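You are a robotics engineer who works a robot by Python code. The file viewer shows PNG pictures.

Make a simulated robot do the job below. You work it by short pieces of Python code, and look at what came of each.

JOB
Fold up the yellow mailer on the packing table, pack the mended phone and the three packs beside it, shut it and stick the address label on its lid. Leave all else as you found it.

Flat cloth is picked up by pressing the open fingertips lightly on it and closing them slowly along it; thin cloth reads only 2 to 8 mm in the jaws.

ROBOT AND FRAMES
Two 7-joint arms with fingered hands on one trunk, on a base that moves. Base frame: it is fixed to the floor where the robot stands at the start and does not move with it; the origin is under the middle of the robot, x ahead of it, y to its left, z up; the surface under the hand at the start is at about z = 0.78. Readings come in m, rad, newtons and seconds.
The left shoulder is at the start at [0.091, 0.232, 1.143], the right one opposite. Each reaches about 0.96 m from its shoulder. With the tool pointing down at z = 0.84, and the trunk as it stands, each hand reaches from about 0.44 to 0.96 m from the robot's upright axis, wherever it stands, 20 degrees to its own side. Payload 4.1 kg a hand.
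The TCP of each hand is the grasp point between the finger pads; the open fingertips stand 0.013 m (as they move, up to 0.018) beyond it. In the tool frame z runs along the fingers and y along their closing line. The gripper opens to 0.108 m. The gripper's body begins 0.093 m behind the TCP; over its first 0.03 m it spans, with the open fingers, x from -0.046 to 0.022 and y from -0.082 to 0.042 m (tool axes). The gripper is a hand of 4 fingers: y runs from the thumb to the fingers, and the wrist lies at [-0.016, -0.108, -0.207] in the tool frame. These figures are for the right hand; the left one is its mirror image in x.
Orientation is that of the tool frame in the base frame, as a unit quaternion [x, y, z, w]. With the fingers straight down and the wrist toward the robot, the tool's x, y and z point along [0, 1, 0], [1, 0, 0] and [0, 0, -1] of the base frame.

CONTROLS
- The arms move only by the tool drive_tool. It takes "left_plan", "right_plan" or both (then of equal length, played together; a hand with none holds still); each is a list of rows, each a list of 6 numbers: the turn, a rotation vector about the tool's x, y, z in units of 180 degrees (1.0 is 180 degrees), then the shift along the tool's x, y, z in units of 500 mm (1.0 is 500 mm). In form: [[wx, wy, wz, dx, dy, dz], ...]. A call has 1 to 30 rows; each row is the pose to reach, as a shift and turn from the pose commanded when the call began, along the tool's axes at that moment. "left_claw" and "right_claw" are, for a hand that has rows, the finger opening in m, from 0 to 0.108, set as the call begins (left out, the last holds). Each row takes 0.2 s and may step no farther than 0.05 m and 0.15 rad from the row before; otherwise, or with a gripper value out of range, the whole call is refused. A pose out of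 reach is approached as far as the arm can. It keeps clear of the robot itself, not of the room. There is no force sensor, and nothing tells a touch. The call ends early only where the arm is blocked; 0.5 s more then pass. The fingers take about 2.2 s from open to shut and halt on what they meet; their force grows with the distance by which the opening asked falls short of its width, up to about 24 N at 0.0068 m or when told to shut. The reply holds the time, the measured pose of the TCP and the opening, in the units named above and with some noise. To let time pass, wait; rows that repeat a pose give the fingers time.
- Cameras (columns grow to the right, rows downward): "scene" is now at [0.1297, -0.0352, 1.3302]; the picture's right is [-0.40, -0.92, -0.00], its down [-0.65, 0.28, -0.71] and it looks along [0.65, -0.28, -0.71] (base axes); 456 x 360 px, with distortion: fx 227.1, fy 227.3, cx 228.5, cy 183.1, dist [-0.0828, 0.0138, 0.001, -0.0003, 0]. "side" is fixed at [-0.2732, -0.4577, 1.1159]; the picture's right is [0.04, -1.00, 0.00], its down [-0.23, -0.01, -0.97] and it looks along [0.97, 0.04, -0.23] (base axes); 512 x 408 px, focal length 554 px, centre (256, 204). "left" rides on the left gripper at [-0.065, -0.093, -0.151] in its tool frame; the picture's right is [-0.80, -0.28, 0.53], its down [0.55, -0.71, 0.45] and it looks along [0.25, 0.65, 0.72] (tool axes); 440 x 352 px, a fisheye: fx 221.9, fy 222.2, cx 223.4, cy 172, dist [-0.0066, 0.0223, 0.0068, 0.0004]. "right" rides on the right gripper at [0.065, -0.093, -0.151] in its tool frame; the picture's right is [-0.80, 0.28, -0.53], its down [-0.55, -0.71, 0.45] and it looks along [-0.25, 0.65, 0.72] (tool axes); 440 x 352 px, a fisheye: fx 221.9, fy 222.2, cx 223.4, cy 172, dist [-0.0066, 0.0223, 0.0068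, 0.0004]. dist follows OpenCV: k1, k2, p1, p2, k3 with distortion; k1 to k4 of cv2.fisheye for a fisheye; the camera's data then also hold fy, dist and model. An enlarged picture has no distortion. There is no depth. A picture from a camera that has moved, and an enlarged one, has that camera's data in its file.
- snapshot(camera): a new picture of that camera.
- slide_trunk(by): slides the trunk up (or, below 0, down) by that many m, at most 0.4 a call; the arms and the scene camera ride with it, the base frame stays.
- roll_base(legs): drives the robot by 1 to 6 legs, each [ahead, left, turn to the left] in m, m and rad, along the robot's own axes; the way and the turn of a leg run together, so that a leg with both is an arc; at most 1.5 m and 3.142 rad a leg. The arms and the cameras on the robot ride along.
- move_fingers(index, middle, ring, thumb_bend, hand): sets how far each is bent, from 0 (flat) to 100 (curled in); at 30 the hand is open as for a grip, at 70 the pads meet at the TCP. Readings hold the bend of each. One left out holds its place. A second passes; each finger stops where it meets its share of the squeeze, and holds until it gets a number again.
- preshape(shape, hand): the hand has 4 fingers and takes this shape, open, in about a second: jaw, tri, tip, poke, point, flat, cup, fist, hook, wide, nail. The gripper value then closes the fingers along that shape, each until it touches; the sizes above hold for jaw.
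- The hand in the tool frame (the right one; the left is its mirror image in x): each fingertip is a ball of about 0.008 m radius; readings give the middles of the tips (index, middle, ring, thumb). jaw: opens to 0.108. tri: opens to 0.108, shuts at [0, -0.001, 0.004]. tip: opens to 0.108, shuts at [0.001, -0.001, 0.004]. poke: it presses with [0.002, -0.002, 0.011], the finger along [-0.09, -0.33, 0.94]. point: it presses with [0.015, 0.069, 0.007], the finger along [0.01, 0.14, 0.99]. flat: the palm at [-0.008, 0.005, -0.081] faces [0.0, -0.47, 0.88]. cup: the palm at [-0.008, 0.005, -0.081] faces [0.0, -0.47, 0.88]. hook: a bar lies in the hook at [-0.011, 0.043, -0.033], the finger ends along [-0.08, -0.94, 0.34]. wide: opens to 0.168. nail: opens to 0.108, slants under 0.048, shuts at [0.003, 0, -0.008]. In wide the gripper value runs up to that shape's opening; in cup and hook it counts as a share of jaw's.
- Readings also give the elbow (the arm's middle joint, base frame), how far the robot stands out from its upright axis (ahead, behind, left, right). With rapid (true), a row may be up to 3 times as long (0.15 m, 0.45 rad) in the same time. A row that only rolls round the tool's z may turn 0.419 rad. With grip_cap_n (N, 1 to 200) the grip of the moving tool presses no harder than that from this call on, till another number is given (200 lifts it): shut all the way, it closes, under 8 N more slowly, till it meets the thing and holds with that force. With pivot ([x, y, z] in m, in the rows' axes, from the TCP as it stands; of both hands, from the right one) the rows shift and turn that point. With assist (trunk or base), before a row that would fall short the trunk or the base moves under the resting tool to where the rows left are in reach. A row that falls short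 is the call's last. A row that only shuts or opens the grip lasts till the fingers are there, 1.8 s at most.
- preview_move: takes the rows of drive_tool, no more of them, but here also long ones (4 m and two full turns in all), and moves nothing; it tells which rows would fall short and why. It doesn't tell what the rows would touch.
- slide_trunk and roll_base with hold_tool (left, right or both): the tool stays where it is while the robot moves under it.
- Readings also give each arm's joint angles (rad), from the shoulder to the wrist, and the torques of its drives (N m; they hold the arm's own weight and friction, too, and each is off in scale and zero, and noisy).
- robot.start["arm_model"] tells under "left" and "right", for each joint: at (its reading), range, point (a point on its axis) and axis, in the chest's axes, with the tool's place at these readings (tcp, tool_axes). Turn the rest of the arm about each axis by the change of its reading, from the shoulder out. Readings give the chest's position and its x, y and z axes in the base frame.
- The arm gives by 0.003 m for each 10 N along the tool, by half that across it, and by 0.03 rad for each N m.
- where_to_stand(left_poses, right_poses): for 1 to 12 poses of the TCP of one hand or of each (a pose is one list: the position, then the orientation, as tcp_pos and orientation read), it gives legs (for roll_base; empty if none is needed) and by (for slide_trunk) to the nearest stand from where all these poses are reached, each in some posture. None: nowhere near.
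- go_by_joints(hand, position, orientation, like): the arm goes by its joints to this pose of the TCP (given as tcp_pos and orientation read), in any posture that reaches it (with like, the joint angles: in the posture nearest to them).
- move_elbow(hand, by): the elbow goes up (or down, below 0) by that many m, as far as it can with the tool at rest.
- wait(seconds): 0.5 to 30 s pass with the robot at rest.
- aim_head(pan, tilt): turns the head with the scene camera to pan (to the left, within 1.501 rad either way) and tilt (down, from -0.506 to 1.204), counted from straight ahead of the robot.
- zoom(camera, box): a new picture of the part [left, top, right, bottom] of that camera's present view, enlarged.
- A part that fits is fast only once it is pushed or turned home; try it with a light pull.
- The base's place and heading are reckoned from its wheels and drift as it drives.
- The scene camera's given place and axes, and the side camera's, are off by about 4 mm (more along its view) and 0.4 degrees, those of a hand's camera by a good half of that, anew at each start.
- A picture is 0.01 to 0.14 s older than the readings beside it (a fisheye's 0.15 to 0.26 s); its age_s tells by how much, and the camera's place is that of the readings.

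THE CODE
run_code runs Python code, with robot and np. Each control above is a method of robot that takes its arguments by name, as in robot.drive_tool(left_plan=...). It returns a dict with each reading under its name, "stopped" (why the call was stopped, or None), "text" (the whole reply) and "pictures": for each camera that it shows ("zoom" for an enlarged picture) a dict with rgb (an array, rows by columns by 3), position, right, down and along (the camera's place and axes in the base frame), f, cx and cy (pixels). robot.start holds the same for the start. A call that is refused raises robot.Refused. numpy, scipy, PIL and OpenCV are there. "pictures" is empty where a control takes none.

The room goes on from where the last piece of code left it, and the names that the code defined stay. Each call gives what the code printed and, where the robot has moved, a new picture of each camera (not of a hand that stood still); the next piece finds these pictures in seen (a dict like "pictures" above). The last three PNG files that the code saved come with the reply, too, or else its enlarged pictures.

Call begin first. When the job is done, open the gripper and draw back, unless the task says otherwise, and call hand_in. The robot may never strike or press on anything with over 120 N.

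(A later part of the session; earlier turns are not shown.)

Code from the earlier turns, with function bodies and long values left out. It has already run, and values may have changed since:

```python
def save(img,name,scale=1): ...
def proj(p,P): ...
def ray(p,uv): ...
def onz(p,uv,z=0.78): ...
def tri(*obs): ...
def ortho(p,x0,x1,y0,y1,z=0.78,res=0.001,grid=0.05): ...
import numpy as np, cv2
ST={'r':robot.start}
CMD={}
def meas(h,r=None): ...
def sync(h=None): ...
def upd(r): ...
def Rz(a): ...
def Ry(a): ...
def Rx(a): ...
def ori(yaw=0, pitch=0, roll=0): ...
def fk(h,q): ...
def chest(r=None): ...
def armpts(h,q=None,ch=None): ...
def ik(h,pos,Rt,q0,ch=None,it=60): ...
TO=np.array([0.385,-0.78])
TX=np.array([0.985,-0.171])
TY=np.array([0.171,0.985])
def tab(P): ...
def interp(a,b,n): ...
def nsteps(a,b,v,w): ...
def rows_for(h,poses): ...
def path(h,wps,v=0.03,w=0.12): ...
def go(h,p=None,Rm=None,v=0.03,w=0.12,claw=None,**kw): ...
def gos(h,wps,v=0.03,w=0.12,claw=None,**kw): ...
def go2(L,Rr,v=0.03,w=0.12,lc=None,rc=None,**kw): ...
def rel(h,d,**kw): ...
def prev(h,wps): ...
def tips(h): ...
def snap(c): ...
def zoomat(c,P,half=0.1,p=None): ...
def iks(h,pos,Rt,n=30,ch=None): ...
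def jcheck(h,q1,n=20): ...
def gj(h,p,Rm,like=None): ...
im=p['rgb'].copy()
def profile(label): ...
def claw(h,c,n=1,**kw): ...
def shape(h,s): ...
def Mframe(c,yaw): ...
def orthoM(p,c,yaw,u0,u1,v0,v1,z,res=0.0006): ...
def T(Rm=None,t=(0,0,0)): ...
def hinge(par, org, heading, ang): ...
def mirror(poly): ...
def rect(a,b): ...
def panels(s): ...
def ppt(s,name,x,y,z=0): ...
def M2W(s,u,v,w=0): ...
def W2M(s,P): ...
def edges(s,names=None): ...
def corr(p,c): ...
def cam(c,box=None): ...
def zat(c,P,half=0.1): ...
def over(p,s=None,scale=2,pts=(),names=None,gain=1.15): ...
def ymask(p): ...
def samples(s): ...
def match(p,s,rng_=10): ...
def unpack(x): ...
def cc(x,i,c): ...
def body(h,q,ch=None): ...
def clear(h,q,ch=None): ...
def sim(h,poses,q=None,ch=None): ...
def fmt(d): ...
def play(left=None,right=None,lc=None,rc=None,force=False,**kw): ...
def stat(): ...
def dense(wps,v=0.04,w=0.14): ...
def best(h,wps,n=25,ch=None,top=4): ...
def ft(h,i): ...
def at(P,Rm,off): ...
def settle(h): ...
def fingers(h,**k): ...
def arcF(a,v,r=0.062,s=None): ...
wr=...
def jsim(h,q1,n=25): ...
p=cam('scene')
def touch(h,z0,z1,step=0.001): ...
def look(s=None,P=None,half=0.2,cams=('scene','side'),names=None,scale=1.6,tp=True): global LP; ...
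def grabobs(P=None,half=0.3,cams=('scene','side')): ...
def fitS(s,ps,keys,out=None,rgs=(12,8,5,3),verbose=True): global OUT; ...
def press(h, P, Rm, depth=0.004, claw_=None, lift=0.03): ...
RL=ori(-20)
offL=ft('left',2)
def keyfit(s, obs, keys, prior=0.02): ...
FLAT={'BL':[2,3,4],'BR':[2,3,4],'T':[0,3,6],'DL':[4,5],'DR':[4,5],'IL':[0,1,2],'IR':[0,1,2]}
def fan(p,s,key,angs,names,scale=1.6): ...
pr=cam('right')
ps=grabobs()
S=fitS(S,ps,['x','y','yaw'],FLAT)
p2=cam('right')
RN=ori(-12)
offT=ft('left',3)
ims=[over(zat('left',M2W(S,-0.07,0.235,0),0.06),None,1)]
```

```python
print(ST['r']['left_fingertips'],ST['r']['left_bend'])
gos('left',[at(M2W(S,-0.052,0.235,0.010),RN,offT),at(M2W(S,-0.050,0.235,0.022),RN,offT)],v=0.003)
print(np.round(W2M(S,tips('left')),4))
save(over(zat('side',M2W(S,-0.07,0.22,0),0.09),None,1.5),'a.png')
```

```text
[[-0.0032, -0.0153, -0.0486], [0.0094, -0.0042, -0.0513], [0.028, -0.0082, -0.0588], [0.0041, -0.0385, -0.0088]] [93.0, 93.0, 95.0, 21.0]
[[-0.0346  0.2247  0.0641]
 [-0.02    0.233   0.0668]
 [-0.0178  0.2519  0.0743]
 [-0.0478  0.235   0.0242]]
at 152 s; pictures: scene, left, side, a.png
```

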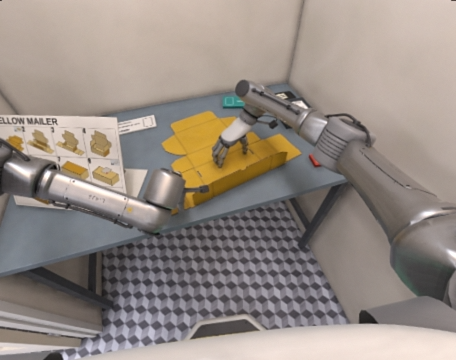

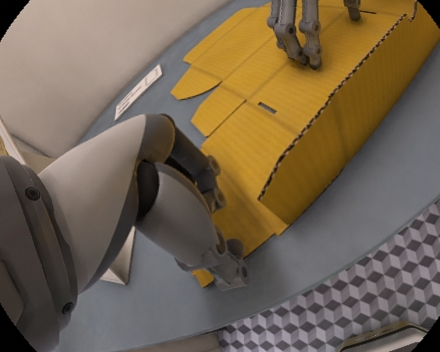

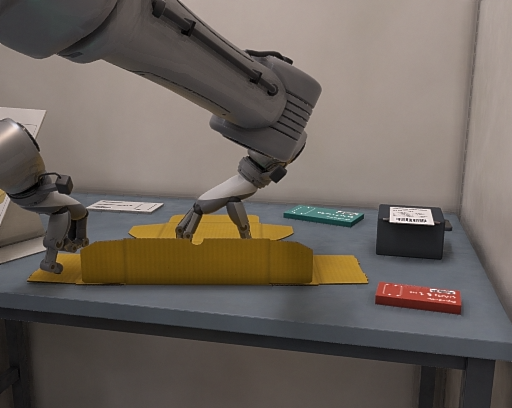

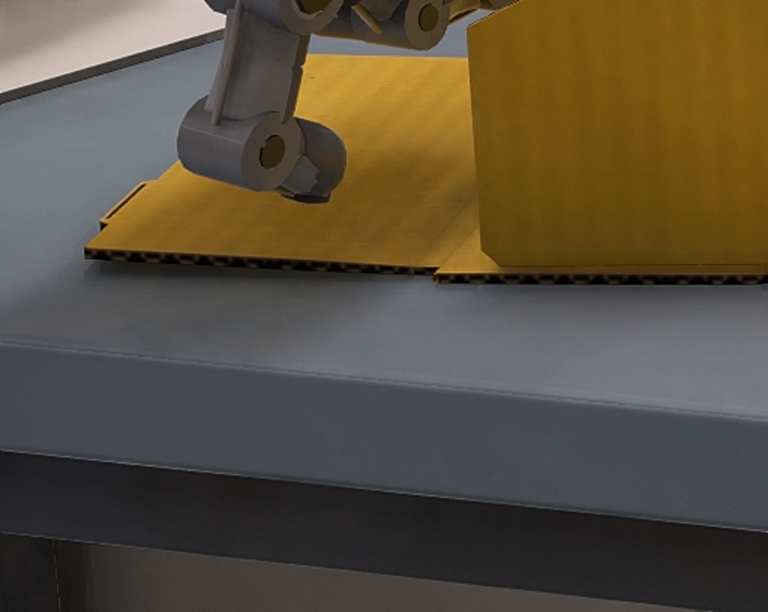

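```python
gos('left',[(CMD['left'][0]+[0,0,0.10],None)]); shape('left','jaw')
rel('right',[0,0,0.02])
go('left',[0.50,0.0,0.95],ori(-30))
S['yaw']=2.5; ps=grabobs(); S=fitS(S,ps,['x','y','yaw'],FLAT,rgs=(20,12,8,5,3))
OBS={'board':[(0.78,-0.052),(0.617,0.05),(0.84,0.40),(1.0,0.30)],'red':[(0.50,-0.61),(0.56,-0.622),(0.535,-0.745),(0.475,-0.73)],'disp':[(0.735,-0.655),(0.715,-0.77),(0.84,-0.79),(0.86,-0.675)],'green':[(1.0,-0.478),(0.925,-0.628),(1.01,-0.67),(1.08,-0.52)],'white':[(1.02,-0.155),(1.11,-0.168),(1.13,0.0),(1.04,0.01)]}
def mclear(s):
    P=np.vstack([np.linspace(a,b,5) for k,i,a,b in edges(s)])[:,:2]
    return {k:round(min(-cv2.pointPolygonTest(np.array(v,np.float32),(float(x),float(y)),True) for x,y in P),3) for k,v in OBS.items()}
def Tw(tx,ty): return TO+TX*tx+TY*ty
def spose(tx,ty,yaw): 
    s=dict(S); s['x'],s['y']=map(float,Tw(tx,ty)); s['yaw']=yaw; return s
print(tab([S['x'],S['y'],0]),mclear(S))
KEY=[(0.135,0.50,0),(0.125,0.515,-15),(0.12,0.535,-30),(0.115,0.56,-45),(0.112,0.585,-60),(0.112,0.60,-80),(0.112,0.60,-99.85)]
for k in KEY: print(k,mclear(spose(*k)))
rely=92-S['yaw']
wr=[(M2W(spose(*k),0.03,-0.01,0.01),ori(k[2]+rely)) for k in KEY]
print(fmt(sim('right',path('right',wr))))
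p=cam('scene'); im=over(p,S,2)
for v in OBS.values(): cv2.polylines(im,[(proj(p,np.c_[v,np.full(4,0.781)])*2).astype(np.int32)],True,(255,0,0),1)
cv2.polylines(im,[(proj(p,np.array([np.r_[Tw(0,t),0.781] for t in np.linspace(0,1.2,12)]))*2).astype(np.int32)],False,(255,0,0),1)
save(im[130:560,100:760],'a.png')
```

```text
Traceback (most recent call last):
  File "code32", line 3, in <module>
    go('left',[0.50,0.0,0.95],ori(-30))
    ~~^^^^^^^^^^^^^^^^^^^^^^^^^^^^^^^^^
RuntimeError: guard left: err 0.062 lim 0.020 wall 0.127 board 0.101 table 0.185 q [ 1.95  1.07 -2.55  2.49  0.2  -0.82  2.27]
at 155 s; pictures: scene, right, left, side
```

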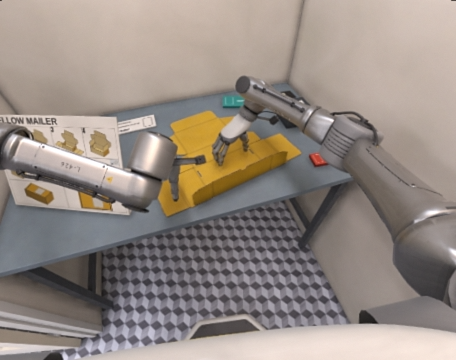

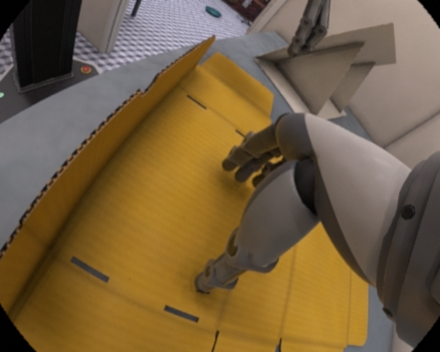

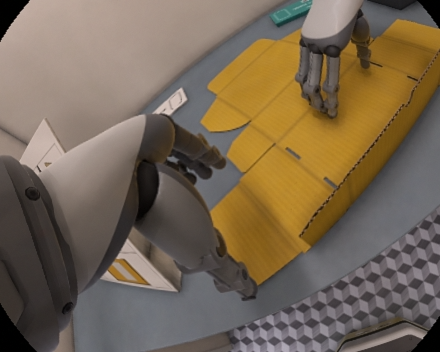

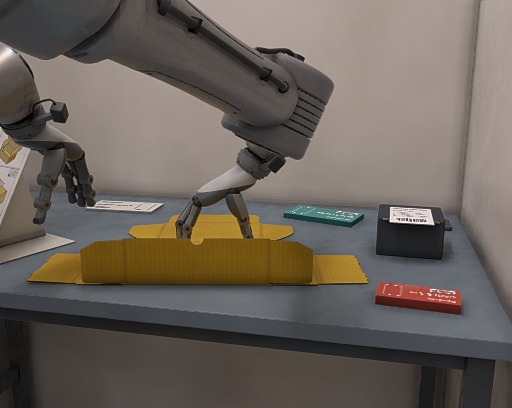

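```python
for P,Rm in [([0.42,0.0,0.84],ori(-30)),([0.45,0.05,0.82],ori(-10,-15)),([0.55,-0.05,0.95],ori(-20,-15)),([0.47,0.08,0.85],ori(0,-30)),([0.52,0.02,0.92],ori(-10,-25)),([0.42,0.10,0.88],ori(0,-35))]:
    print(P,fmt(sim('left',path('left',[(P,Rm)]))))
S['yaw']=2.5; ps=grabobs(); S=fitS(S,ps,['x','y','yaw'],FLAT,rgs=(20,12,8,5,3))
OBS={'board':[(0.78,-0.052),(0.617,0.05),(0.84,0.40),(1.0,0.30)],'red':[(0.50,-0.61),(0.56,-0.622),(0.535,-0.745),(0.475,-0.73)],'disp':[(0.735,-0.655),(0.715,-0.77),(0.84,-0.79),(0.86,-0.675)],'green':[(1.0,-0.478),(0.925,-0.628),(1.01,-0.67),(1.08,-0.52)],'white':[(1.02,-0.155),(1.11,-0.168),(1.13,0.0),(1.04,0.01)]}
def mclear(s):
    P=np.vstack([np.linspace(a,b,5) for k,i,a,b in edges(s)])[:,:2]
    return {k:round(min(-cv2.pointPolygonTest(np.array(v,np.float32),(float(x),float(y)),True) for x,y in P),3) for k,v in OBS.items()}
def Tw(tx,ty): return TO+TX*tx+TY*ty
def spose(tx,ty,yaw): 
    s=dict(S); s['x'],s['y']=map(float,Tw(tx,ty)); s['yaw']=yaw; return s
print(tab([S['x'],S['y'],0]),mclear(S))
KEY=[(0.135,0.50,0),(0.125,0.515,-15),(0.12,0.535,-30),(0.115,0.56,-45),(0.112,0.585,-60),(0.112,0.60,-80),(0.112,0.60,-99.85)]
for k in KEY: print(k,mclear(spose(*k)))
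rely=92-S['yaw']
wr=[(M2W(spose(*k),0.01,-0.01,0.01),ori(k[2]+rely)) for k in KEY]
print(fmt(sim('right',path('right',wr))))
p=cam('scene'); im=over(p,S,2)
for v in OBS.values(): cv2.polylines(im,[(proj(p,np.c_[v,np.full(4,0.781)])*2).astype(np.int32)],True,(255,0,0),1)
cv2.polylines(im,[(proj(p,np.array([np.r_[Tw(0,t),0.781] for t in np.linspace(0,1.2,12)]))*2).astype(np.int32)],False,(255,0,0),1)
save(im[130:560,100:760],'a.png')
```

```text
[0.42, 0.0, 0.84] err 0.057 lim 0.020 wall 0.115 board 0.116 table 0.122 q [-0.34 -0.38 -0.5   2.49 -0.49 -1.65 -0.22]
[0.45, 0.05, 0.82] err 0.034 lim 0.020 wall 0.127 board 0.095 table 0.067 q [ 1.61  0.92 -2.55  2.49  0.26 -1.05  2.59]
[0.55, -0.05, 0.95] err 0.000 lim 0.053 wall 0.098 board 0.098 table 0.188 q [ 1.51  1.1  -1.67  2.46  1.01 -1.29  1.82]
[0.47, 0.08, 0.85] err 0.020 lim 0.020 wall 0.090 board 0.083 table 0.095 q [ 1.8   1.11 -2.55  2.49  0.75 -0.76  2.31]
[0.52, 0.02, 0.92] err 0.002 lim 0.020 wall 0.087 board 0.083 table 0.179 q [ 2.09  1.01 -2.55  2.49  0.94 -0.69  2.17]
[0.42, 0.1, 0.88] err 0.141 lim 0.020 wall 0.104 board 0.091 table 0.098 q [ 1.87  1.12 -2.55  2.49  1.07 -0.66  2.06]
[64, 57] med px 0.42 {'x': 0.6332, 'y': -0.3327, 'yaw': 2.3201}
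[0.1679 0.483 ] {'board': 0.047, 'red': 0.018, 'disp': 0.052, 'green': 0.056, 'white': 0.069}
(0.135, 0.5, 0) {'board': 0.04, 'red': 0.027, 'disp': 0.091, 'green': 0.075, 'white': 0.076}
(0.125, 0.515, -15) {'board': 0.016, 'red': 0.049, 'disp': 0.132, 'green': 0.065, 'white': 0.127}
(0.12, 0.535, -30) {'board': 0.007, 'red': 0.063, 'disp': 0.096, 'green': 0.086, 'white': 0.146}
(0.115, 0.56, -45) {'board': -0.022, 'red': 0.112, 'disp': 0.085, 'green': 0.088, 'white': 0.186}
(0.112, 0.585, -60) {'board': -0.005, 'red': 0.082, 'disp': 0.076, 'green': 0.117, 'white': 0.15}
(0.112, 0.6, -80) {'board': 0.048, 'red': 0.038, 'disp': 0.096, 'green': 0.18, 'white': 0.147}
(0.112, 0.6, -99.85) {'board': 0.108, 'red': 0.045, 'disp': 0.123, 'green': 0.208, 'white': 0.14}
err 0.000 lim 0.513 wall 0.155 board 0.203 table 0.073 q [ 0.62  0.34 -1.    1.87  0.16 -1.49  1.04]
at 155 s; pictures: a.png
```

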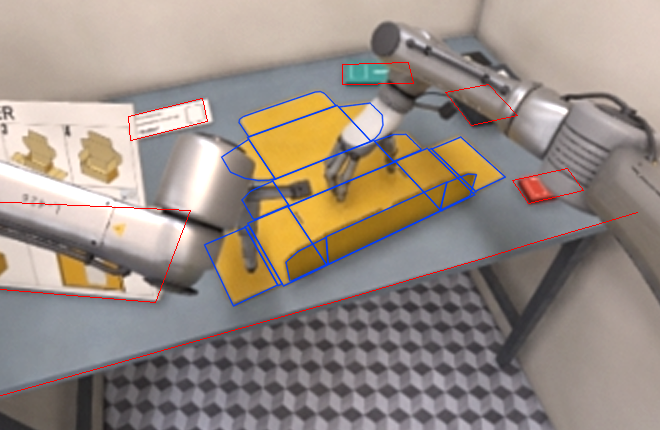

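```python
go('left',[0.55,-0.05,0.97],ori(-20,-15))
KEY=[(0.135,0.49,0),(0.122,0.498,-15),(0.115,0.50,-30),(0.11,0.505,-45),(0.11,0.545,-60),(0.112,0.595,-80),(0.112,0.60,-99.85)]
for k in KEY: print(k,mclear(spose(*k)))
press('right',M2W(S,0.01,-0.005),ori(92),0.005,0.1)
def relpose(h,s):
    B=panels(s)['base'][0]; return np.linalg.inv(B)@T(CMD[h][1],CMD[h][0])
def carry(G,s): M=panels(s)['base'][0]@G; return (M[:3,3],M[:3,:3])
G=relpose('right',S)
gos('right',[carry(G,spose(*k)) for k in KEY[:3]],v=0.01,w=0.05)
S=spose(*KEY[2]); ps=grabobs(half=0.35); S=fitS(S,ps,['x','y','yaw'],FLAT,rgs=(20,12,8,5,3)); print(tab([S['x'],S['y'],0]),mclear(S)); stat()
save(over(ps[0],S,1.6),'a.png')
```

```text
(0.135, 0.49, 0) {'board': 0.05, 'red': 0.017, 'disp': 0.085, 'green': 0.067, 'white': 0.085}
(0.122, 0.498, -15) {'board': 0.033, 'red': 0.032, 'disp': 0.115, 'green': 0.063, 'white': 0.138}
(0.115, 0.5, -30) {'board': 0.041, 'red': 0.028, 'disp': 0.063, 'green': 0.078, 'white': 0.177}
(0.11, 0.505, -45) {'board': 0.031, 'red': 0.065, 'disp': 0.03, 'green': 0.077, 'white': 0.195}
(0.11, 0.545, -60) {'board': 0.017, 'red': 0.042, 'disp': 0.051, 'green': 0.108, 'white': 0.16}
(0.112, 0.595, -80) {'board': 0.053, 'red': 0.033, 'disp': 0.092, 'green': 0.179, 'white': 0.149}
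(0.112, 0.6, -99.85) {'board': 0.108, 'red': 0.045, 'disp': 0.123, 'green': 0.208, 'white': 0.14}
right press err [-2.  -0.1  3.6] tipz [0.7917 0.7918 0.7963 0.7914]
[5, 15] med px 0.40 {'x': 0.579, 'y': -0.3206, 'yaw': -27.8645}
[0.1125 0.4857] {'board': 0.054, 'red': 0.013, 'disp': 0.054, 'green': 0.078, 'white': 0.182}
left [ 0.5531 -0.0497  0.9713] err [3.1 0.3 1.3] rot [-0.1  0.1  0.1] jaw 0.1045 q [ 1.57  1.13 -1.65  2.47  1.08 -1.29  1.8 ] elb [0.56 0.31 1.29] clr [0.09 0.1  0.24]
right [ 0.5906 -0.3154  0.7947] err [0.7 1.1 3.1] rot [ 0.7 -0.7  0.7] jaw 0.1014 q [ 0.86  0.74 -1.01  1.7   1.41 -0.96 -0.5 ] elb [ 0.23 -0.55  1.04] clr [0.14 0.29 0.08]
at 164 s; pictures: scene, right, left, side, a.png
```

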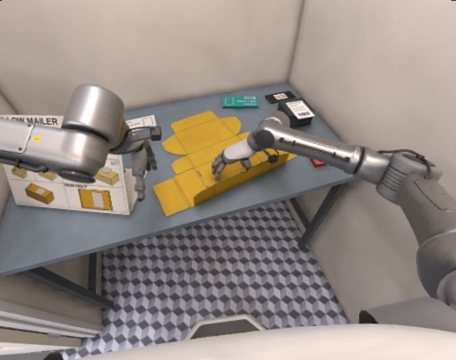

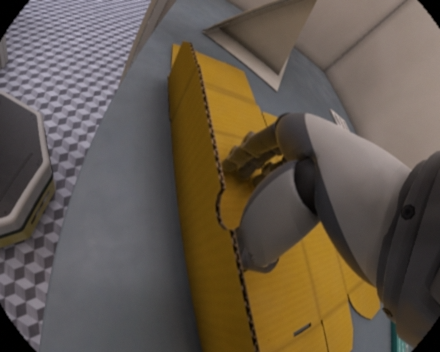

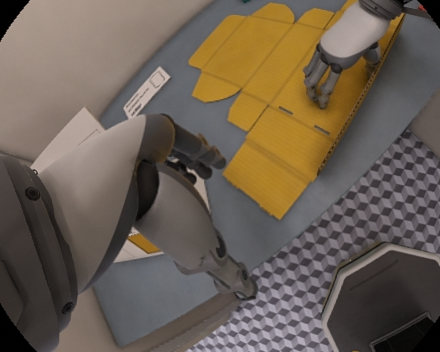

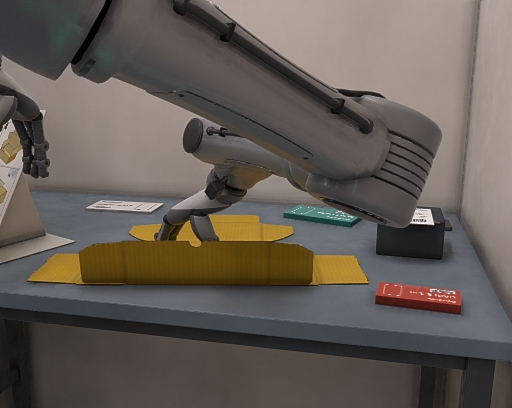

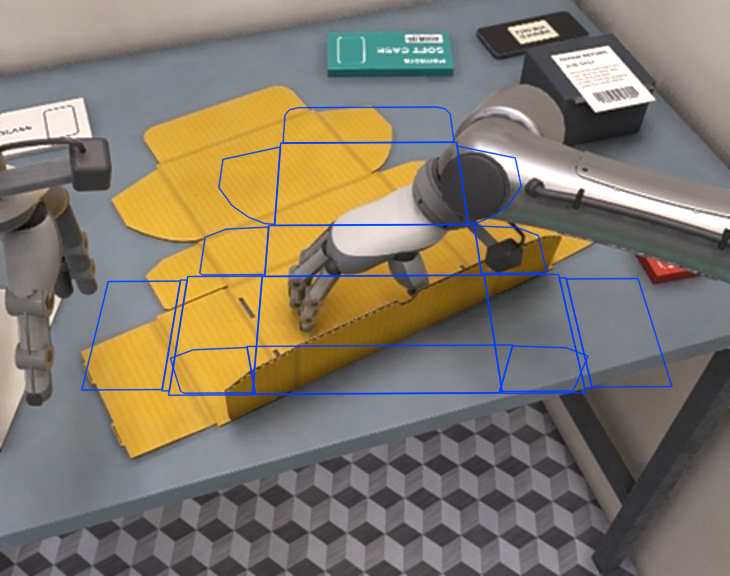

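```python
gos('right',[(CMD['right'][0]+[0.02,0,0.004],None),(CMD['right'][0]+[0.02,0,0.12],None),([0.55,-0.52,0.98],ori(50))])
S.update(x=0.6332,y=-0.3327,yaw=2.32); ps=grabobs(half=0.35); S=fitS(S,ps,['x','y','yaw'],FLAT,rgs=(20,12,8,5,3)); stat()
save(np.hstack([fan(zat('scene',M2W(S,-0.05,0,0.04),0.2),S,'F',range(70,110,10),['F']),over(ps[0],S,1.6)]),'a.png')
```

```text
[100, 73] med px 0.40 {'x': 0.6329, 'y': -0.3328, 'yaw': 1.9799}
left [ 0.5525 -0.0516  0.9731] err [ 2.5 -1.6  3.1] rot [0.1 0.2 0.2] jaw 0.1045 q [ 1.57  1.13 -1.65  2.48  1.09 -1.29  1.8 ] elb [0.56 0.31 1.29] clr [0.1  0.1  0.24]
right [ 0.5485 -0.5217  0.9783] err [-1.5 -1.7 -1.7] rot [-0.1 -0.3  0.3] jaw 0.0998 q [ 0.96  1.15 -0.75  1.69  1.8  -1.2  -0.61] elb [ 0.14 -0.62  1.16] clr [0.05 0.48 0.26]
at 168 s; pictures: scene, right, side, a.png
```

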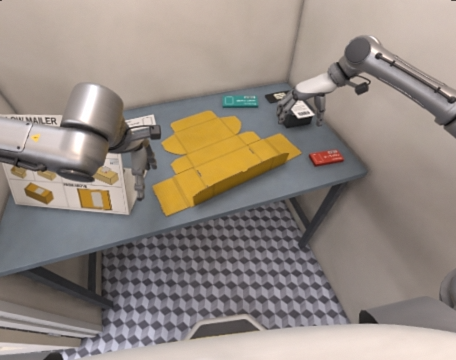

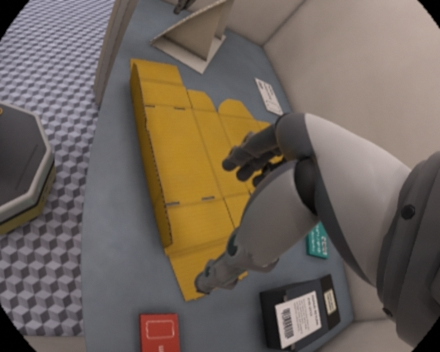

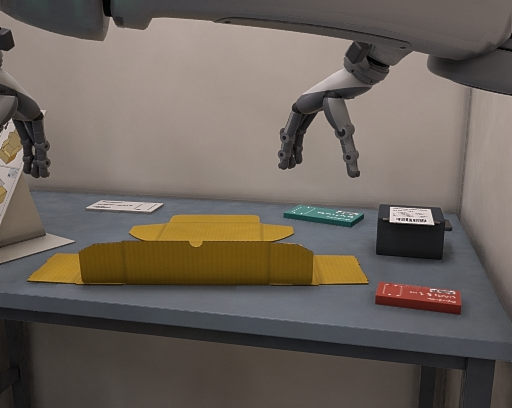

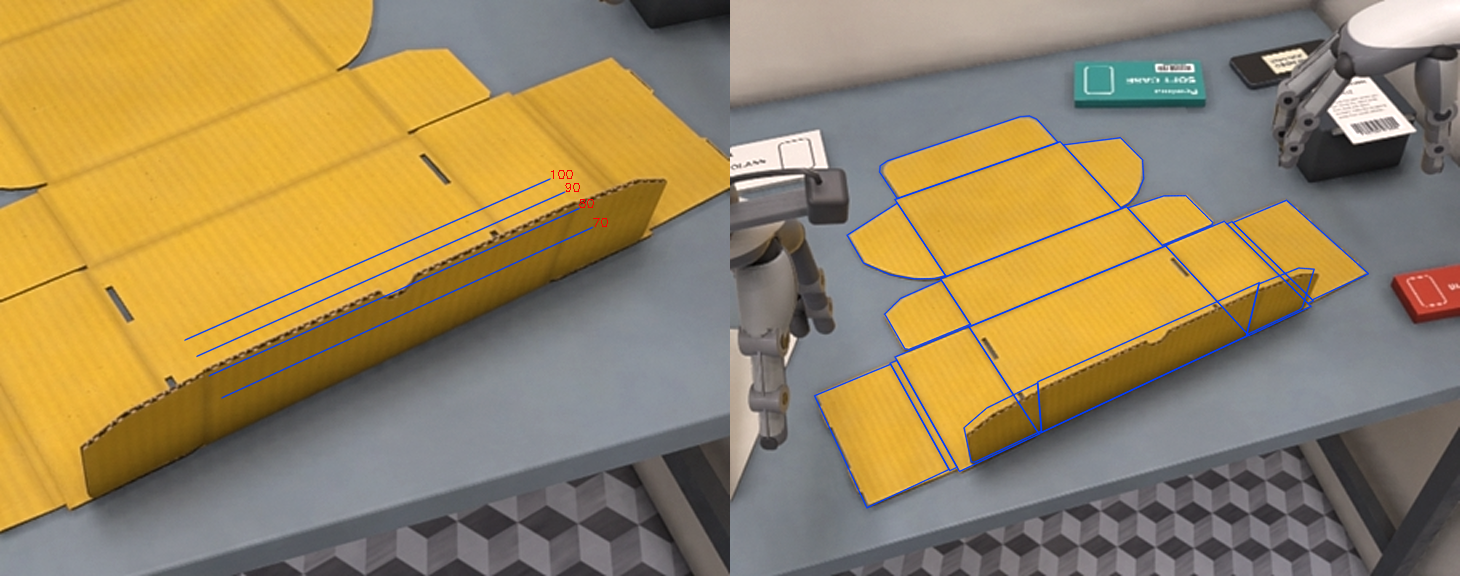

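```python
S['F']=83
Pg=ppt(S,'F',0.042,0.04,-0.0015); Rg=ori(S['yaw'],3)
G0=np.linalg.inv(panels(S)['base'][0])@T(Rg,Pg)
print(fmt(sim('left',path('left',[(Pg+[0,0,0.09],Rg),(Pg,Rg)]+[carry(G0,spose(*k)) for k in KEY]))))
go('left',Pg+[0,0,0.08],Rg,claw=0.045); settle('left')
go('left',Pg,Rg,v=0.015); claw('left',0.0,3,grip_cap_n=22); stat(); print(ST['r']['left_fingertips'])
G=relpose('left',S)
gos('left',[carry(G,spose(*k)) for k in KEY[:2]],v=0.008,w=0.04)
S=spose(*KEY[1]); ps=grabobs(half=0.35); S2=fitS(S,ps,['x','y','yaw'],FLAT,rgs=(20,12,8,5,3)); print(tab([S2['x'],S2['y'],0]),mclear(S2)); stat()
save(over(ps[0],S2,1.6),'a.png')
```

```text
err 0.000 lim 0.077 wall 0.126 board 0.045 table 0.106 q [ 1.52  0.93 -2.17  1.85 -0.15  0.09  1.48]
left [ 0.5527 -0.3757  0.8267] err [-0.  -0.1  1.1] rot [ 0.1  0.1 -0. ] jaw 0.0002 q [ 1.53  0.07 -1.78  1.47  0.92 -1.5   2.3 ] elb [ 0.51 -0.06  1.16] clr [0.33 0.17 0.11]
right [ 0.5486 -0.5217  0.9781] err [-1.4 -1.7 -1.9] rot [ 0.1 -0.3  0.3] jaw 0.0998 q [ 0.96  1.15 -0.74  1.7   1.8  -1.2  -0.6 ] elb [ 0.15 -0.63  1.16] clr [0.04 0.48 0.26]
[[-0.0091, 0.0021, 0.0044], [0.0098, 0.0027, 0.004], [0.0273, 0.0013, 0.0008], [-0.0005, -0.011, 0.0035]]
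[81, 78] med px 0.36 {'x': 0.578, 'y': -0.2928, 'yaw': -4.3873}
[0.1068 0.5129] {'board': 0.033, 'red': 0.046, 'disp': 0.135, 'green': 0.088, 'white': 0.097}
left [ 0.4992 -0.3287  0.8252] err [-1.9 -0.9 -0.4] rot [ 0.  -0.3  0.5] jaw 0.0002 q [ 1.53  0.21 -1.86  1.84  0.74 -1.47  2.31] elb [ 0.54 -0.01  1.17] clr [0.34 0.15 0.11]
right [ 0.5486 -0.5217  0.9781] err [-1.4 -1.7 -1.9] rot [ 0.1 -0.3  0.3] jaw 0.0998 q [ 0.96  1.15 -0.74  1.7   1.8  -1.2  -0.6 ] elb [ 0.14 -0.62  1.15] clr [0.04 0.48 0.26]
at 179 s; pictures: scene, left, side, a.png
```

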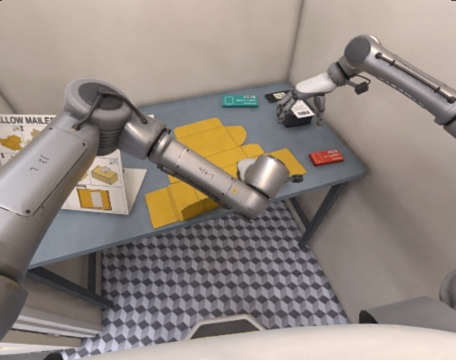

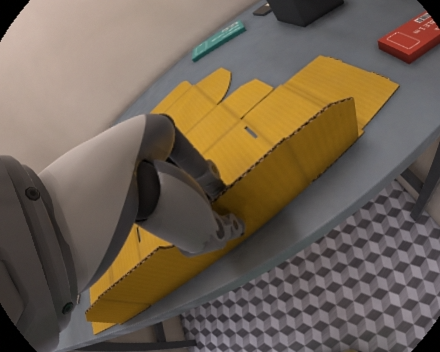

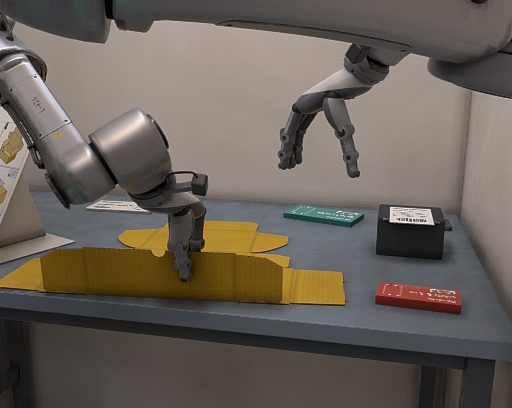

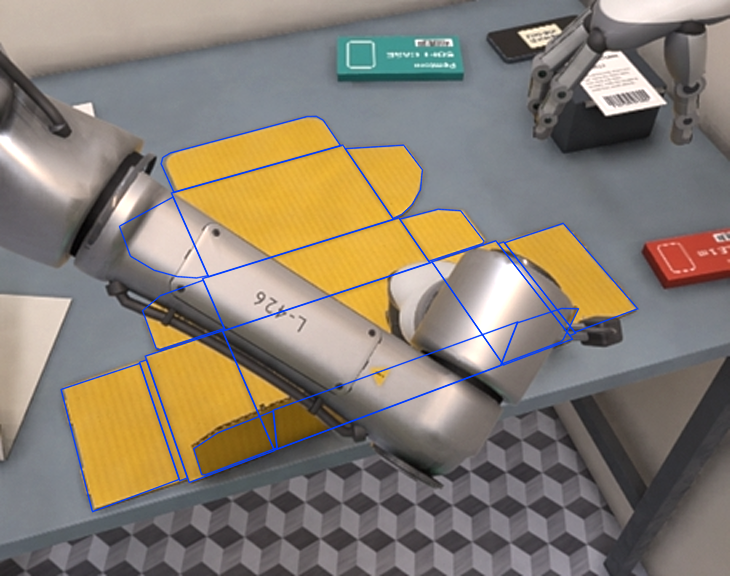

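```python
S=S2
go('right',[0.62,-0.52,1.0],ori(50))
KY=np.array([k[2] for k in KEY])[::-1]; KT=np.array([k[:2] for k in KEY])[::-1]
def keyat(y): return (np.interp(y,KY,KT[:,0]),np.interp(y,KY,KT[:,1]),y)
def stepto(h,tgt,out=FLAT):
    global S,ps
    G=relpose(h,S); gos(h,[carry(G,tgt)],v=0.008,w=0.04)
    ps=grabobs(P=M2W(tgt,0.06,0,0.02),half=0.38); S=fitS(tgt,ps,['x','y','yaw'],out,rgs=(20,12,8,5,3))
    lag=np.degrees(np.arctan2(CMD[h][1][1,1],CMD[h][1][0,1]))-S['yaw']
    print('   ',np.round(tab([S['x'],S['y'],0]),3),'hand-mailer yaw %.1f'%lag,mclear(S)); return abs(S['yaw']-tgt['yaw'])
for y in (-15,-27,-39):
    if stepto('left',spose(*keyat(y)))>5: break
stat(); save(over(ps[0],S,1.6),'a.png')
```

```text
[89, 83] med px 0.39 {'x': 0.5867, 'y': -0.3036, 'yaw': -11.5857}
    [0.117 0.504] hand-mailer yaw -14.0 {'board': 0.031, 'red': 0.039, 'disp': 0.136, 'green': 0.069, 'white': 0.134}
[80, 76] med px 0.28 {'x': 0.5859, 'y': -0.3138, 'yaw': -30.4178}
    [0.118 0.494] hand-mailer yaw -10.6 {'board': 0.046, 'red': 0.022, 'disp': 0.055, 'green': 0.073, 'white': 0.183}
[72, 78] med px 0.29 {'x': 0.5812, 'y': -0.3055, 'yaw': -39.8509}
    [0.112 0.501] hand-mailer yaw -9.8 {'board': 0.035, 'red': 0.064, 'disp': 0.049, 'green': 0.073, 'white': 0.208}
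left [ 0.4985 -0.2902  0.8261] err [-0.3  0.3  0.5] rot [-0.2 -0.   0.2] jaw 0.0002 q [ 1.55  0.43 -2.01  2.    0.37 -1.03  1.99] elb [0.57 0.07 1.2 ] clr [0.31 0.16 0.11]
right [ 0.6196 -0.5208  0.9975] err [-0.4 -0.8 -2.5] rot [ 0.1 -0.3  0.3] jaw 0.0998 q [ 1.1   0.98 -0.77  1.43  1.76 -1.29 -0.67] elb [ 0.22 -0.59  1.16] clr [0.09 0.46 0.28]
at 186 s; pictures: scene, right, left, side, a.png
```

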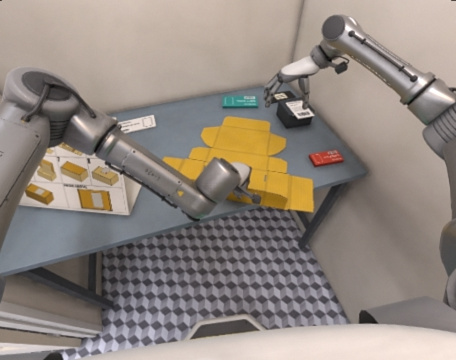

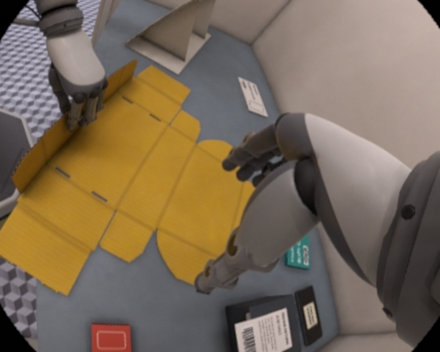

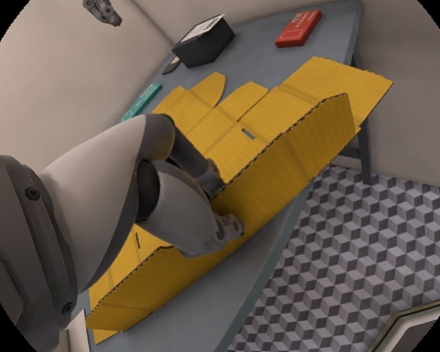

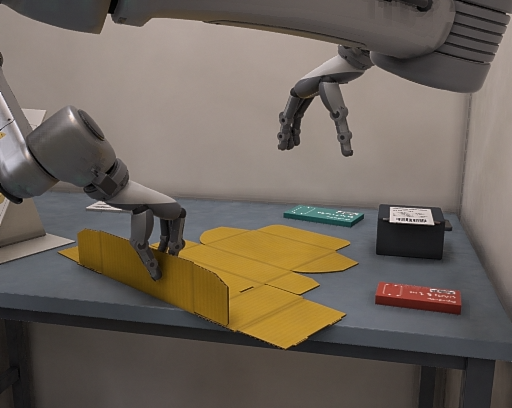

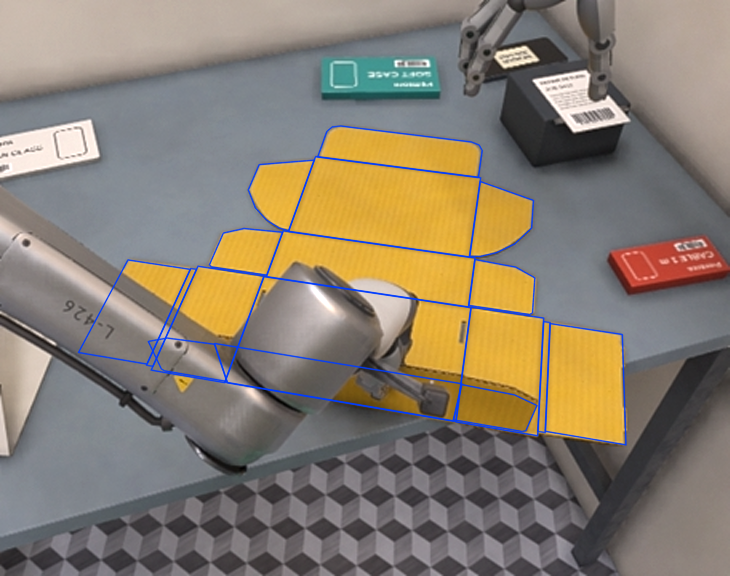

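```python
for y in (-50,-60,-70,-80,-90,-98):
    if stepto('left',spose(*keyat(y)))>5: break
stat(); save(over(ps[0],S,1.6),'a.png')
```

```text
[78, 78] med px 0.34 {'x': 0.5818, 'y': -0.2921, 'yaw': -52.6014}
    [0.11  0.514] hand-mailer yaw -7.2 {'board': 0.024, 'red': 0.042, 'disp': 0.016, 'green': 0.086, 'white': 0.177}
[87, 70] med px 0.34 {'x': 0.5859, 'y': -0.2634, 'yaw': -60.756}
    [0.11  0.543] hand-mailer yaw -6.4 {'board': 0.021, 'red': 0.04, 'disp': 0.049, 'green': 0.109, 'white': 0.161}
[84, 69] med px 0.36 {'x': 0.5929, 'y': -0.2359, 'yaw': -68.8441}
    [0.112 0.571] hand-mailer yaw -7.6 {'board': 0.035, 'red': 0.065, 'disp': 0.076, 'green': 0.136, 'white': 0.149}
[86, 74] med px 0.33 {'x': 0.6004, 'y': -0.2119, 'yaw': -78.3423}
    [0.115 0.596] hand-mailer yaw -9.2 {'board': 0.045, 'red': 0.037, 'disp': 0.093, 'green': 0.173, 'white': 0.144}
[72, 71] med px 0.45 {'x': 0.5877, 'y': -0.2121, 'yaw': -97.5441}
    [0.103 0.594] hand-mailer yaw -1.7 {'board': 0.101, 'red': 0.039, 'disp': 0.118, 'green': 0.217, 'white': 0.149}
left [ 0.5544 -0.1362  0.8261] err [ 0.1 -0.2  0.5] rot [-0.  -0.2  0. ] jaw 0.0002 q [ 1.5   0.89 -2.17  1.9  -0.06 -0.01  1.4 ] elb [0.59 0.24 1.24] clr [0.16 0.07 0.11]
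right [ 0.6194 -0.5204  0.998 ] err [-0.6 -0.4 -2. ] rot [ 0.  -0.3  0.3] jaw 0.0998 q [ 1.09  0.97 -0.78  1.42  1.76 -1.27 -0.68] elb [ 0.22 -0.59  1.16] clr [0.09 0.46 0.28]
at 194 s; pictures: scene, left, side, a.png
```

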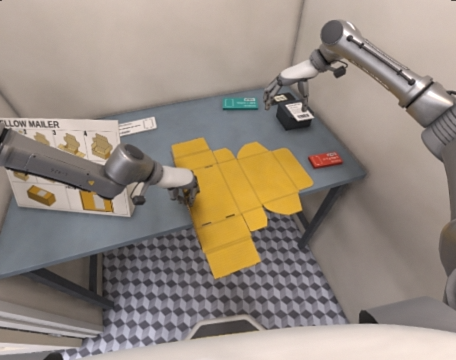

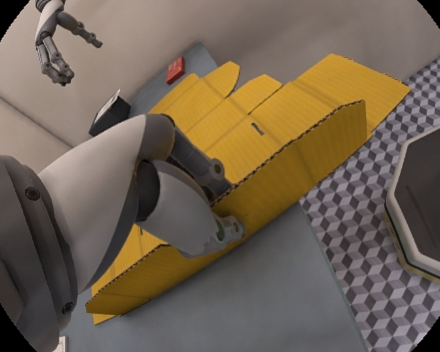

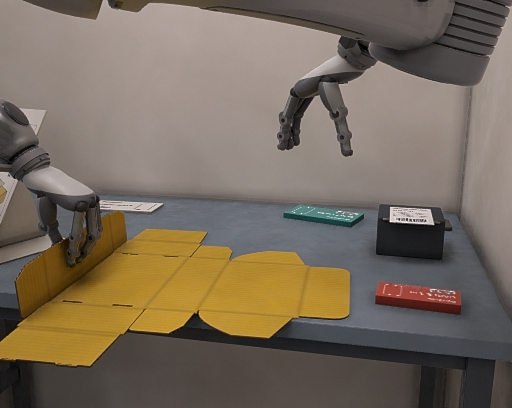

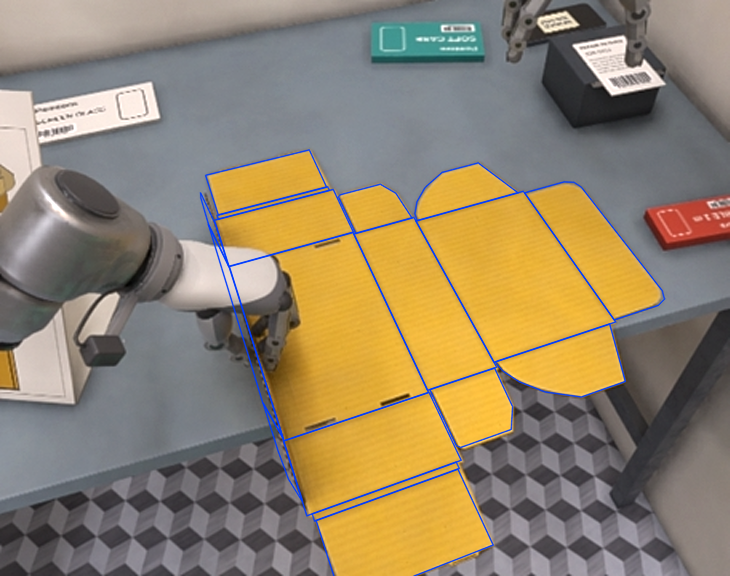

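```python
claw('left',0.045,3); rel('left',[0,0,0.08]); go('left',[0.53,-0.15,0.95],ori(-55))
upd(robot.slide_trunk(by=0.08)); r=upd(robot.roll_base(legs=[[-0.08,0,0]])); sync(); stat(); print(r['robot x, y, heading'],r['chest position'])
upd(robot.aim_head(pan=0.0,tilt=0.9))
FL2={'BL':[2,3,4],'T':[0,3,6],'DL':[4,5],'IL':[0,1,2],'BR':[2,3,4],'DR':[4,5]}
ps=grabobs(P=M2W(S,0.1,0,0),half=0.38)
Sa=fitS(S,ps[:1],['x','y','yaw'],FL2); Sb=fitS(S,ps[1:],['x','y','yaw'],FL2)
im=orthoM(ps[0],TO,-9.85,-0.2,0.45,0.0,0.85,0.781,0.001); cv2.line(im,(0,450),(850,450),(255,0,0),1); save(im,'a.png')
```

```text
left [ 0.4547 -0.1212  1.0295] err [0. 0. 0.] rot [0. 0. 0.] jaw 0.0459 q [ 1.92  0.86 -2.29  2.36  0.31 -0.72  2.  ] elb [0.49 0.23 1.46] clr [0.19 0.26 0.31]
right [ 0.5453 -0.4908  1.079 ] err [0. 0. 0.] rot [0. 0. 0.] jaw 0.0998 q [ 1.09  0.97 -0.77  1.42  1.76 -1.28 -0.67] elb [ 0.14 -0.57  1.24] clr [0.1  0.47 0.36]
[-0.0352, 0.0218, -0.368] [-0.0313, 0.0201, 1.2851]
[57] med px 0.43 {'x': 0.5905, 'y': -0.2128, 'yaw': -96.9207}
[69] med px 0.29 {'x': 0.5903, 'y': -0.2119, 'yaw': -96.6668}
at 203 s; pictures: scene, right, left, side, a.png
```

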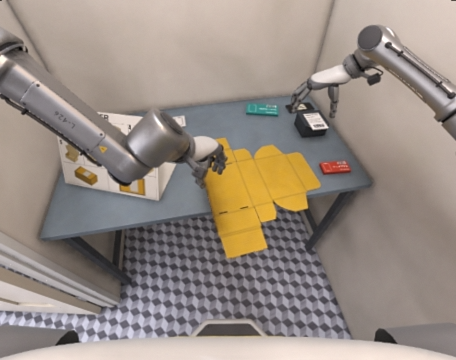

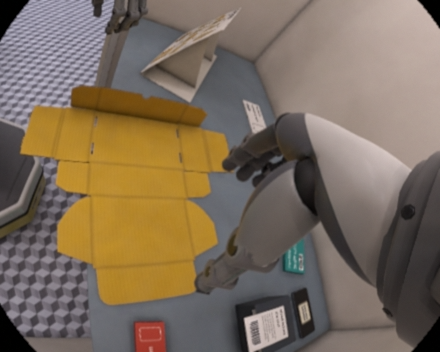

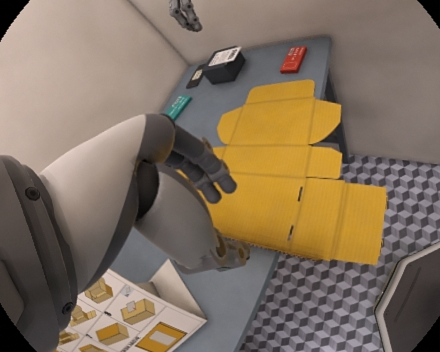

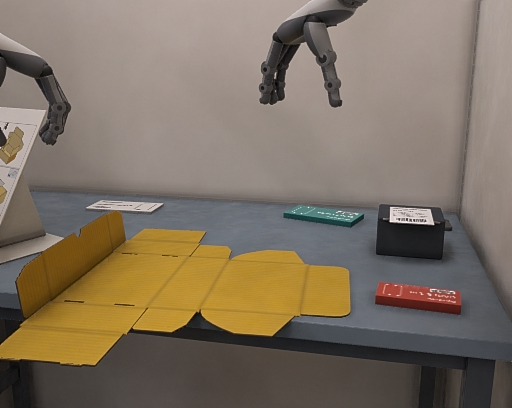

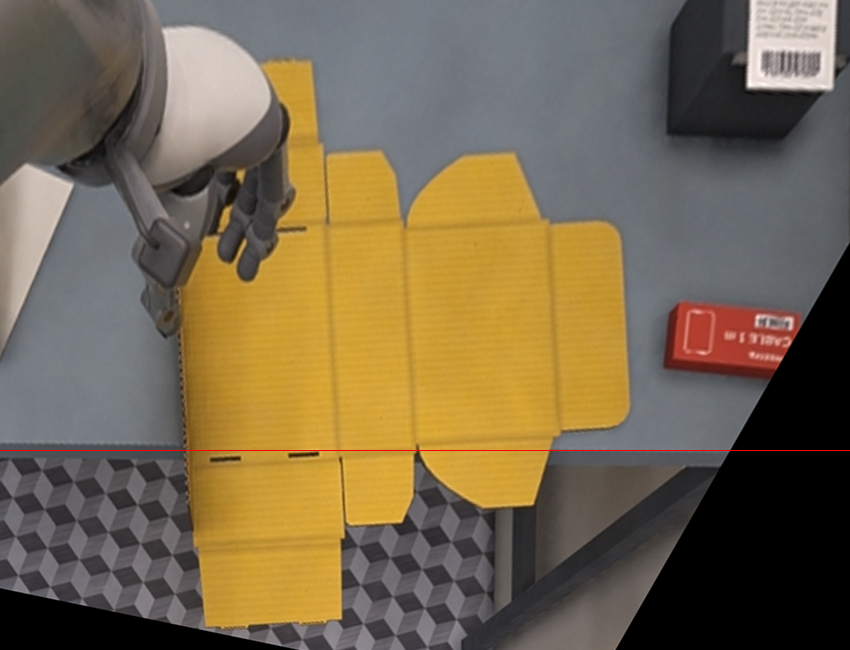

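```python
S=fitS(S,ps,['x','y','yaw'],FL2)
shape('left','flat'); shape('right','flat'); upd(robot.wait(seconds=1.5)); fingers('right',middle=95,ring=95); upd(robot.wait(seconds=3))
print(ST['r']['left_fingertips'],ST['r']['left_bend'],ST['r']['right_fingertips'],ST['r']['right_bend'])
offL=ft('left',1); offR=ft('right',0)
def arcB(a,v,r=0.058,d=0.011):
    s=dict(S); s['B']=a; return ppt(s,'B',r,v,-d)
YR=S['yaw']+90
def RB(a): return ori(YR+np.interp(a,[0,90,140],[25,32,42]),np.interp(a,[0,15,60,140],[22,22,0,-12]))
wr=[at(arcB(0,-0.21)+[0,0,-0.01],RB(0),offR),at(arcB(0,-0.122)+[0,0,-0.006],RB(0),offR)]+[at(arcB(a,np.interp(a,[0,20,40],[-0.122,-0.12,-0.09])),RB(a),offR) for a in range(0,150,10)]
pre=[([0.45,-0.46,0.98],ori(30))]+[(wr[0][0]+[-0.02,0,0.12],RB(0))]
print(fmt(sim('right',path('right',pre+wr)))); _=best('right',wr,top=3)
wl=[at(M2W(S,0.05,-0.06,0.1),ori(YR-38,-10),offL),at(M2W(S,0.05,-0.06,0.005),ori(YR-38,-10),offL),at(M2W(S,-0.025,-0.07,0.005),ori(YR,-10),offL)]
print(fmt(sim('left',path('left',wl)))); _=best('left',wl,top=3)
```

```text
[56, 70] med px 0.34 {'x': 0.5905, 'y': -0.2123, 'yaw': -96.8135}
[[-0.0121, 0.1007, -0.0219], [0.0099, 0.1138, -0.0217], [0.0352, 0.1056, -0.0255], [-0.0136, 0.0521, -0.0296]] [1.0, 0.0, 0.0, 30.0] [[0.013, 0.1041, -0.0264], [-0.0103, -0.0171, -0.0451], [-0.0256, -0.0197, -0.0501], [0.0137, 0.0528, -0.0302]] [0.0, 91.0, 92.0, 75.0]
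err 0.000 lim 0.298 wall 0.042 board 0.346 table 0.056 q [ 0.67  0.83 -1.09  1.96  0.87 -1.06  0.21]
right q0 [-0.18  0.75 -0.66  1.85  0.58 -0.2  -0.13] elb [-0.19 -0.44  1.  ] err 0.000 lim 0.501 wall 0.130 board 0.346 table 0.056 q [ 0.53  0.72 -0.88  1.95  0.83 -1.22  0.08]
right q0 [-0.17  0.78 -0.71  1.82  0.43 -0.15  0.04] elb [-0.18 -0.45  1.  ] err 0.000 lim 0.497 wall 0.107 board 0.346 table 0.056 q [ 0.61  0.79 -1.02  1.96  0.86 -1.12  0.17]
right q0 [-0.27  0.58 -0.41  1.9   0.93 -0.44 -0.6 ] elb [-0.2  -0.38  0.96] err 0.000 lim 0.518 wall 0.207 board 0.346 table 0.056 q [ 0.37  0.49 -0.6   1.92  0.71 -1.45 -0.14]
err 0.000 lim 0.206 wall 0.218 board 0.236 table 0.063 q [ 1.42  0.31 -2.14  1.9   0.69 -1.21  2.56]
left q0 [ 1.69  0.45 -1.98  1.76 -2.17  0.77 -1.54] elb [0.5  0.08 1.35] err 0.000 lim 0.535 wall 0.302 board 0.234 table 0.063 q [ 1.41  0.29 -1.88  1.61 -2.26  1.2  -0.98]
left q0 [ 1.36  0.59 -1.85  2.05  0.6  -1.08  1.7 ] elb [0.51 0.17 1.24] err 0.000 lim 0.459 wall 0.241 board 0.225 table 0.063 q [ 1.07  0.39 -1.78  1.88  0.54 -1.49  2.22]
left q0 [ 1.04  0.57 -1.5   2.05  0.57 -1.33  1.39] elb [0.48 0.21 1.14] err 0.000 lim 0.354 wall 0.208 board 0.229 table 0.063 q [ 0.77  0.36 -1.47  1.84  0.33 -1.65  1.9 ]
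at 212 s; pictures: scene, right, left, side
```

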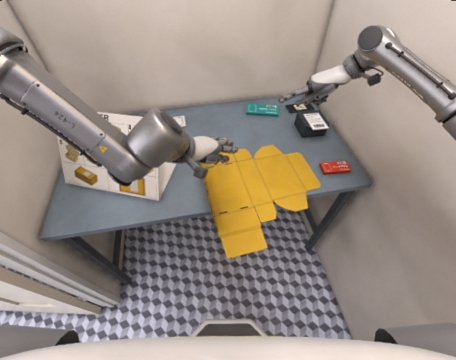

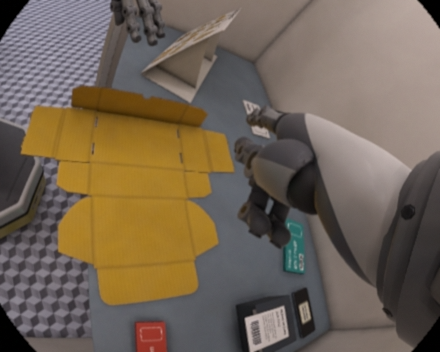

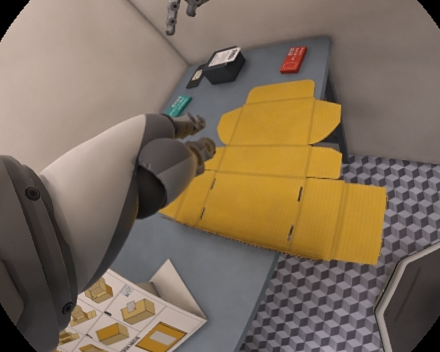

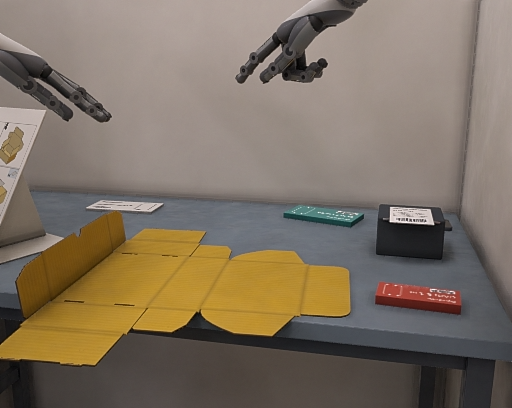

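```python
upd(robot.move_elbow(hand='right',by=-0.12)); upd(robot.move_elbow(hand='left',by=-0.12)); sync(); stat()
go('right',[0.42,-0.42,0.98],ori(25)); stat()
if ST['r']['right_elbow'][2]>1.05: upd(robot.move_elbow(hand='right',by=1.02-ST['r']['right_elbow'][2])); sync('right')
gos('right',[(wr[0][0]+[-0.02,0,0.12],RB(0))]); stat()
gos('right',[(wr[0][0]+[-0.02,0,0.0],RB(0)),wr[0]]); settle('right')
def pressT(h,P,Rm,i,depth=0.006,lift=0.08):
    off=ft(h,i); P=np.array(P,float)
    gos(h,[at(P+[0,0,lift],Rm,off),at(P+[0,0,0.022],Rm,off)]); settle(h)
    gos(h,[at(P+[0,0,0.008-depth],Rm,off)],v=0.008)
    print(h,'press err',np.round((meas(h)[0]-CMD[h][0])*1e3,1),'tipz',np.round(tips(h)[:,2],4),ST['r'][h+'_bend'])
pressT('left',M2W(S,0.05,-0.06),ori(YR-38,-10),1,0.009); stat()
print(W2M(S,tips('right')),W2M(S,tips('left')))
```

```text
left [ 0.4551 -0.1207  1.0299] err [0. 0. 0.] rot [0. 0. 0.] flat 0.0 q [ 1.52  0.96 -1.79  2.41  0.56 -1.01  1.55] elb [0.51 0.29 1.35] clr [0.13 0.26 0.31]
right [ 0.5448 -0.4921  1.0786] err [0. 0. 0.] rot [0. 0. 0.] fingers 0.0358 q [ 0.91  0.55 -0.06  1.41  1.2  -1.81 -0.72] elb [ 0.2  -0.48  1.13] clr [0.16 0.47 0.34]
left [ 0.4564 -0.1217  1.0299] err [ 1.3 -1.   0. ] rot [0. 0. 0.] flat 0.0 q [ 1.52  0.96 -1.79  2.4   0.56 -1.    1.55] elb [0.51 0.28 1.34] clr [0.13 0.26 0.31]
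right [ 0.4206 -0.4198  0.9801] err [0.6 0.2 0.1] rot [-0.3 -0.1  0.1] fingers 0.0358 q [ 0.39  0.49 -0.09  2.11  0.87 -1.69 -0.17] elb [ 0.05 -0.44  0.99] clr [0.2  0.46 0.26]
left [ 0.4564 -0.1217  1.0298] err [ 1.3 -1.  -0.1] rot [0.1 0.  0. ] flat 0.0 q [ 1.52  0.96 -1.79  2.4   0.56 -1.    1.55] elb [0.51 0.28 1.34] clr [0.13 0.26 0.31]
right [ 0.2689 -0.3571  0.8197] err [1.  1.7 0.1] rot [-0.5  0.1 -0.2] fingers 0.0358 q [-0.38  0.29 -0.02  2.28  0.87 -1.01 -0.65] elb [-0.21 -0.28  0.93] clr [0.25 0.53 0.21]
left press err [-0.2 -0.5  2.9] tipz [0.7897 0.7888 0.7925 0.8052] [1.0, 0.0, 0.0, 30.0]
left [ 0.4356 -0.1807  0.7844] err [-0.2 -0.5  2.9] rot [-0.5 -0.5  0. ] flat 0.0 q [ 1.17  0.5  -1.89  1.84  0.42 -1.01  1.69] elb [0.49 0.17 1.16] clr [0.24 0.23 0.06]
right [ 0.2864 -0.3604  0.7005] err [-1.5 -1.6  0.9] rot [ 0.1 -0.6 -0.1] fingers 0.0356 q [-0.32  0.26 -0.07  1.9   1.02 -0.8  -0.96] elb [-0.18 -0.28  0.93] clr [0.25 0.51 0.15]
[[ 0.1351 -0.2119 -0.0192]
 [ 0.206  -0.3093 -0.0391]
 [ 0.2233 -0.3065 -0.0349]
 [ 0.155  -0.2565 -0.0354]] [[ 0.0599 -0.0839  0.0056]
 [ 0.0514 -0.058   0.0047]
 [ 0.0259 -0.0505  0.0084]
 [ 0.0323 -0.1216  0.0211]]
at 226 s; pictures: scene, right, left, side
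```

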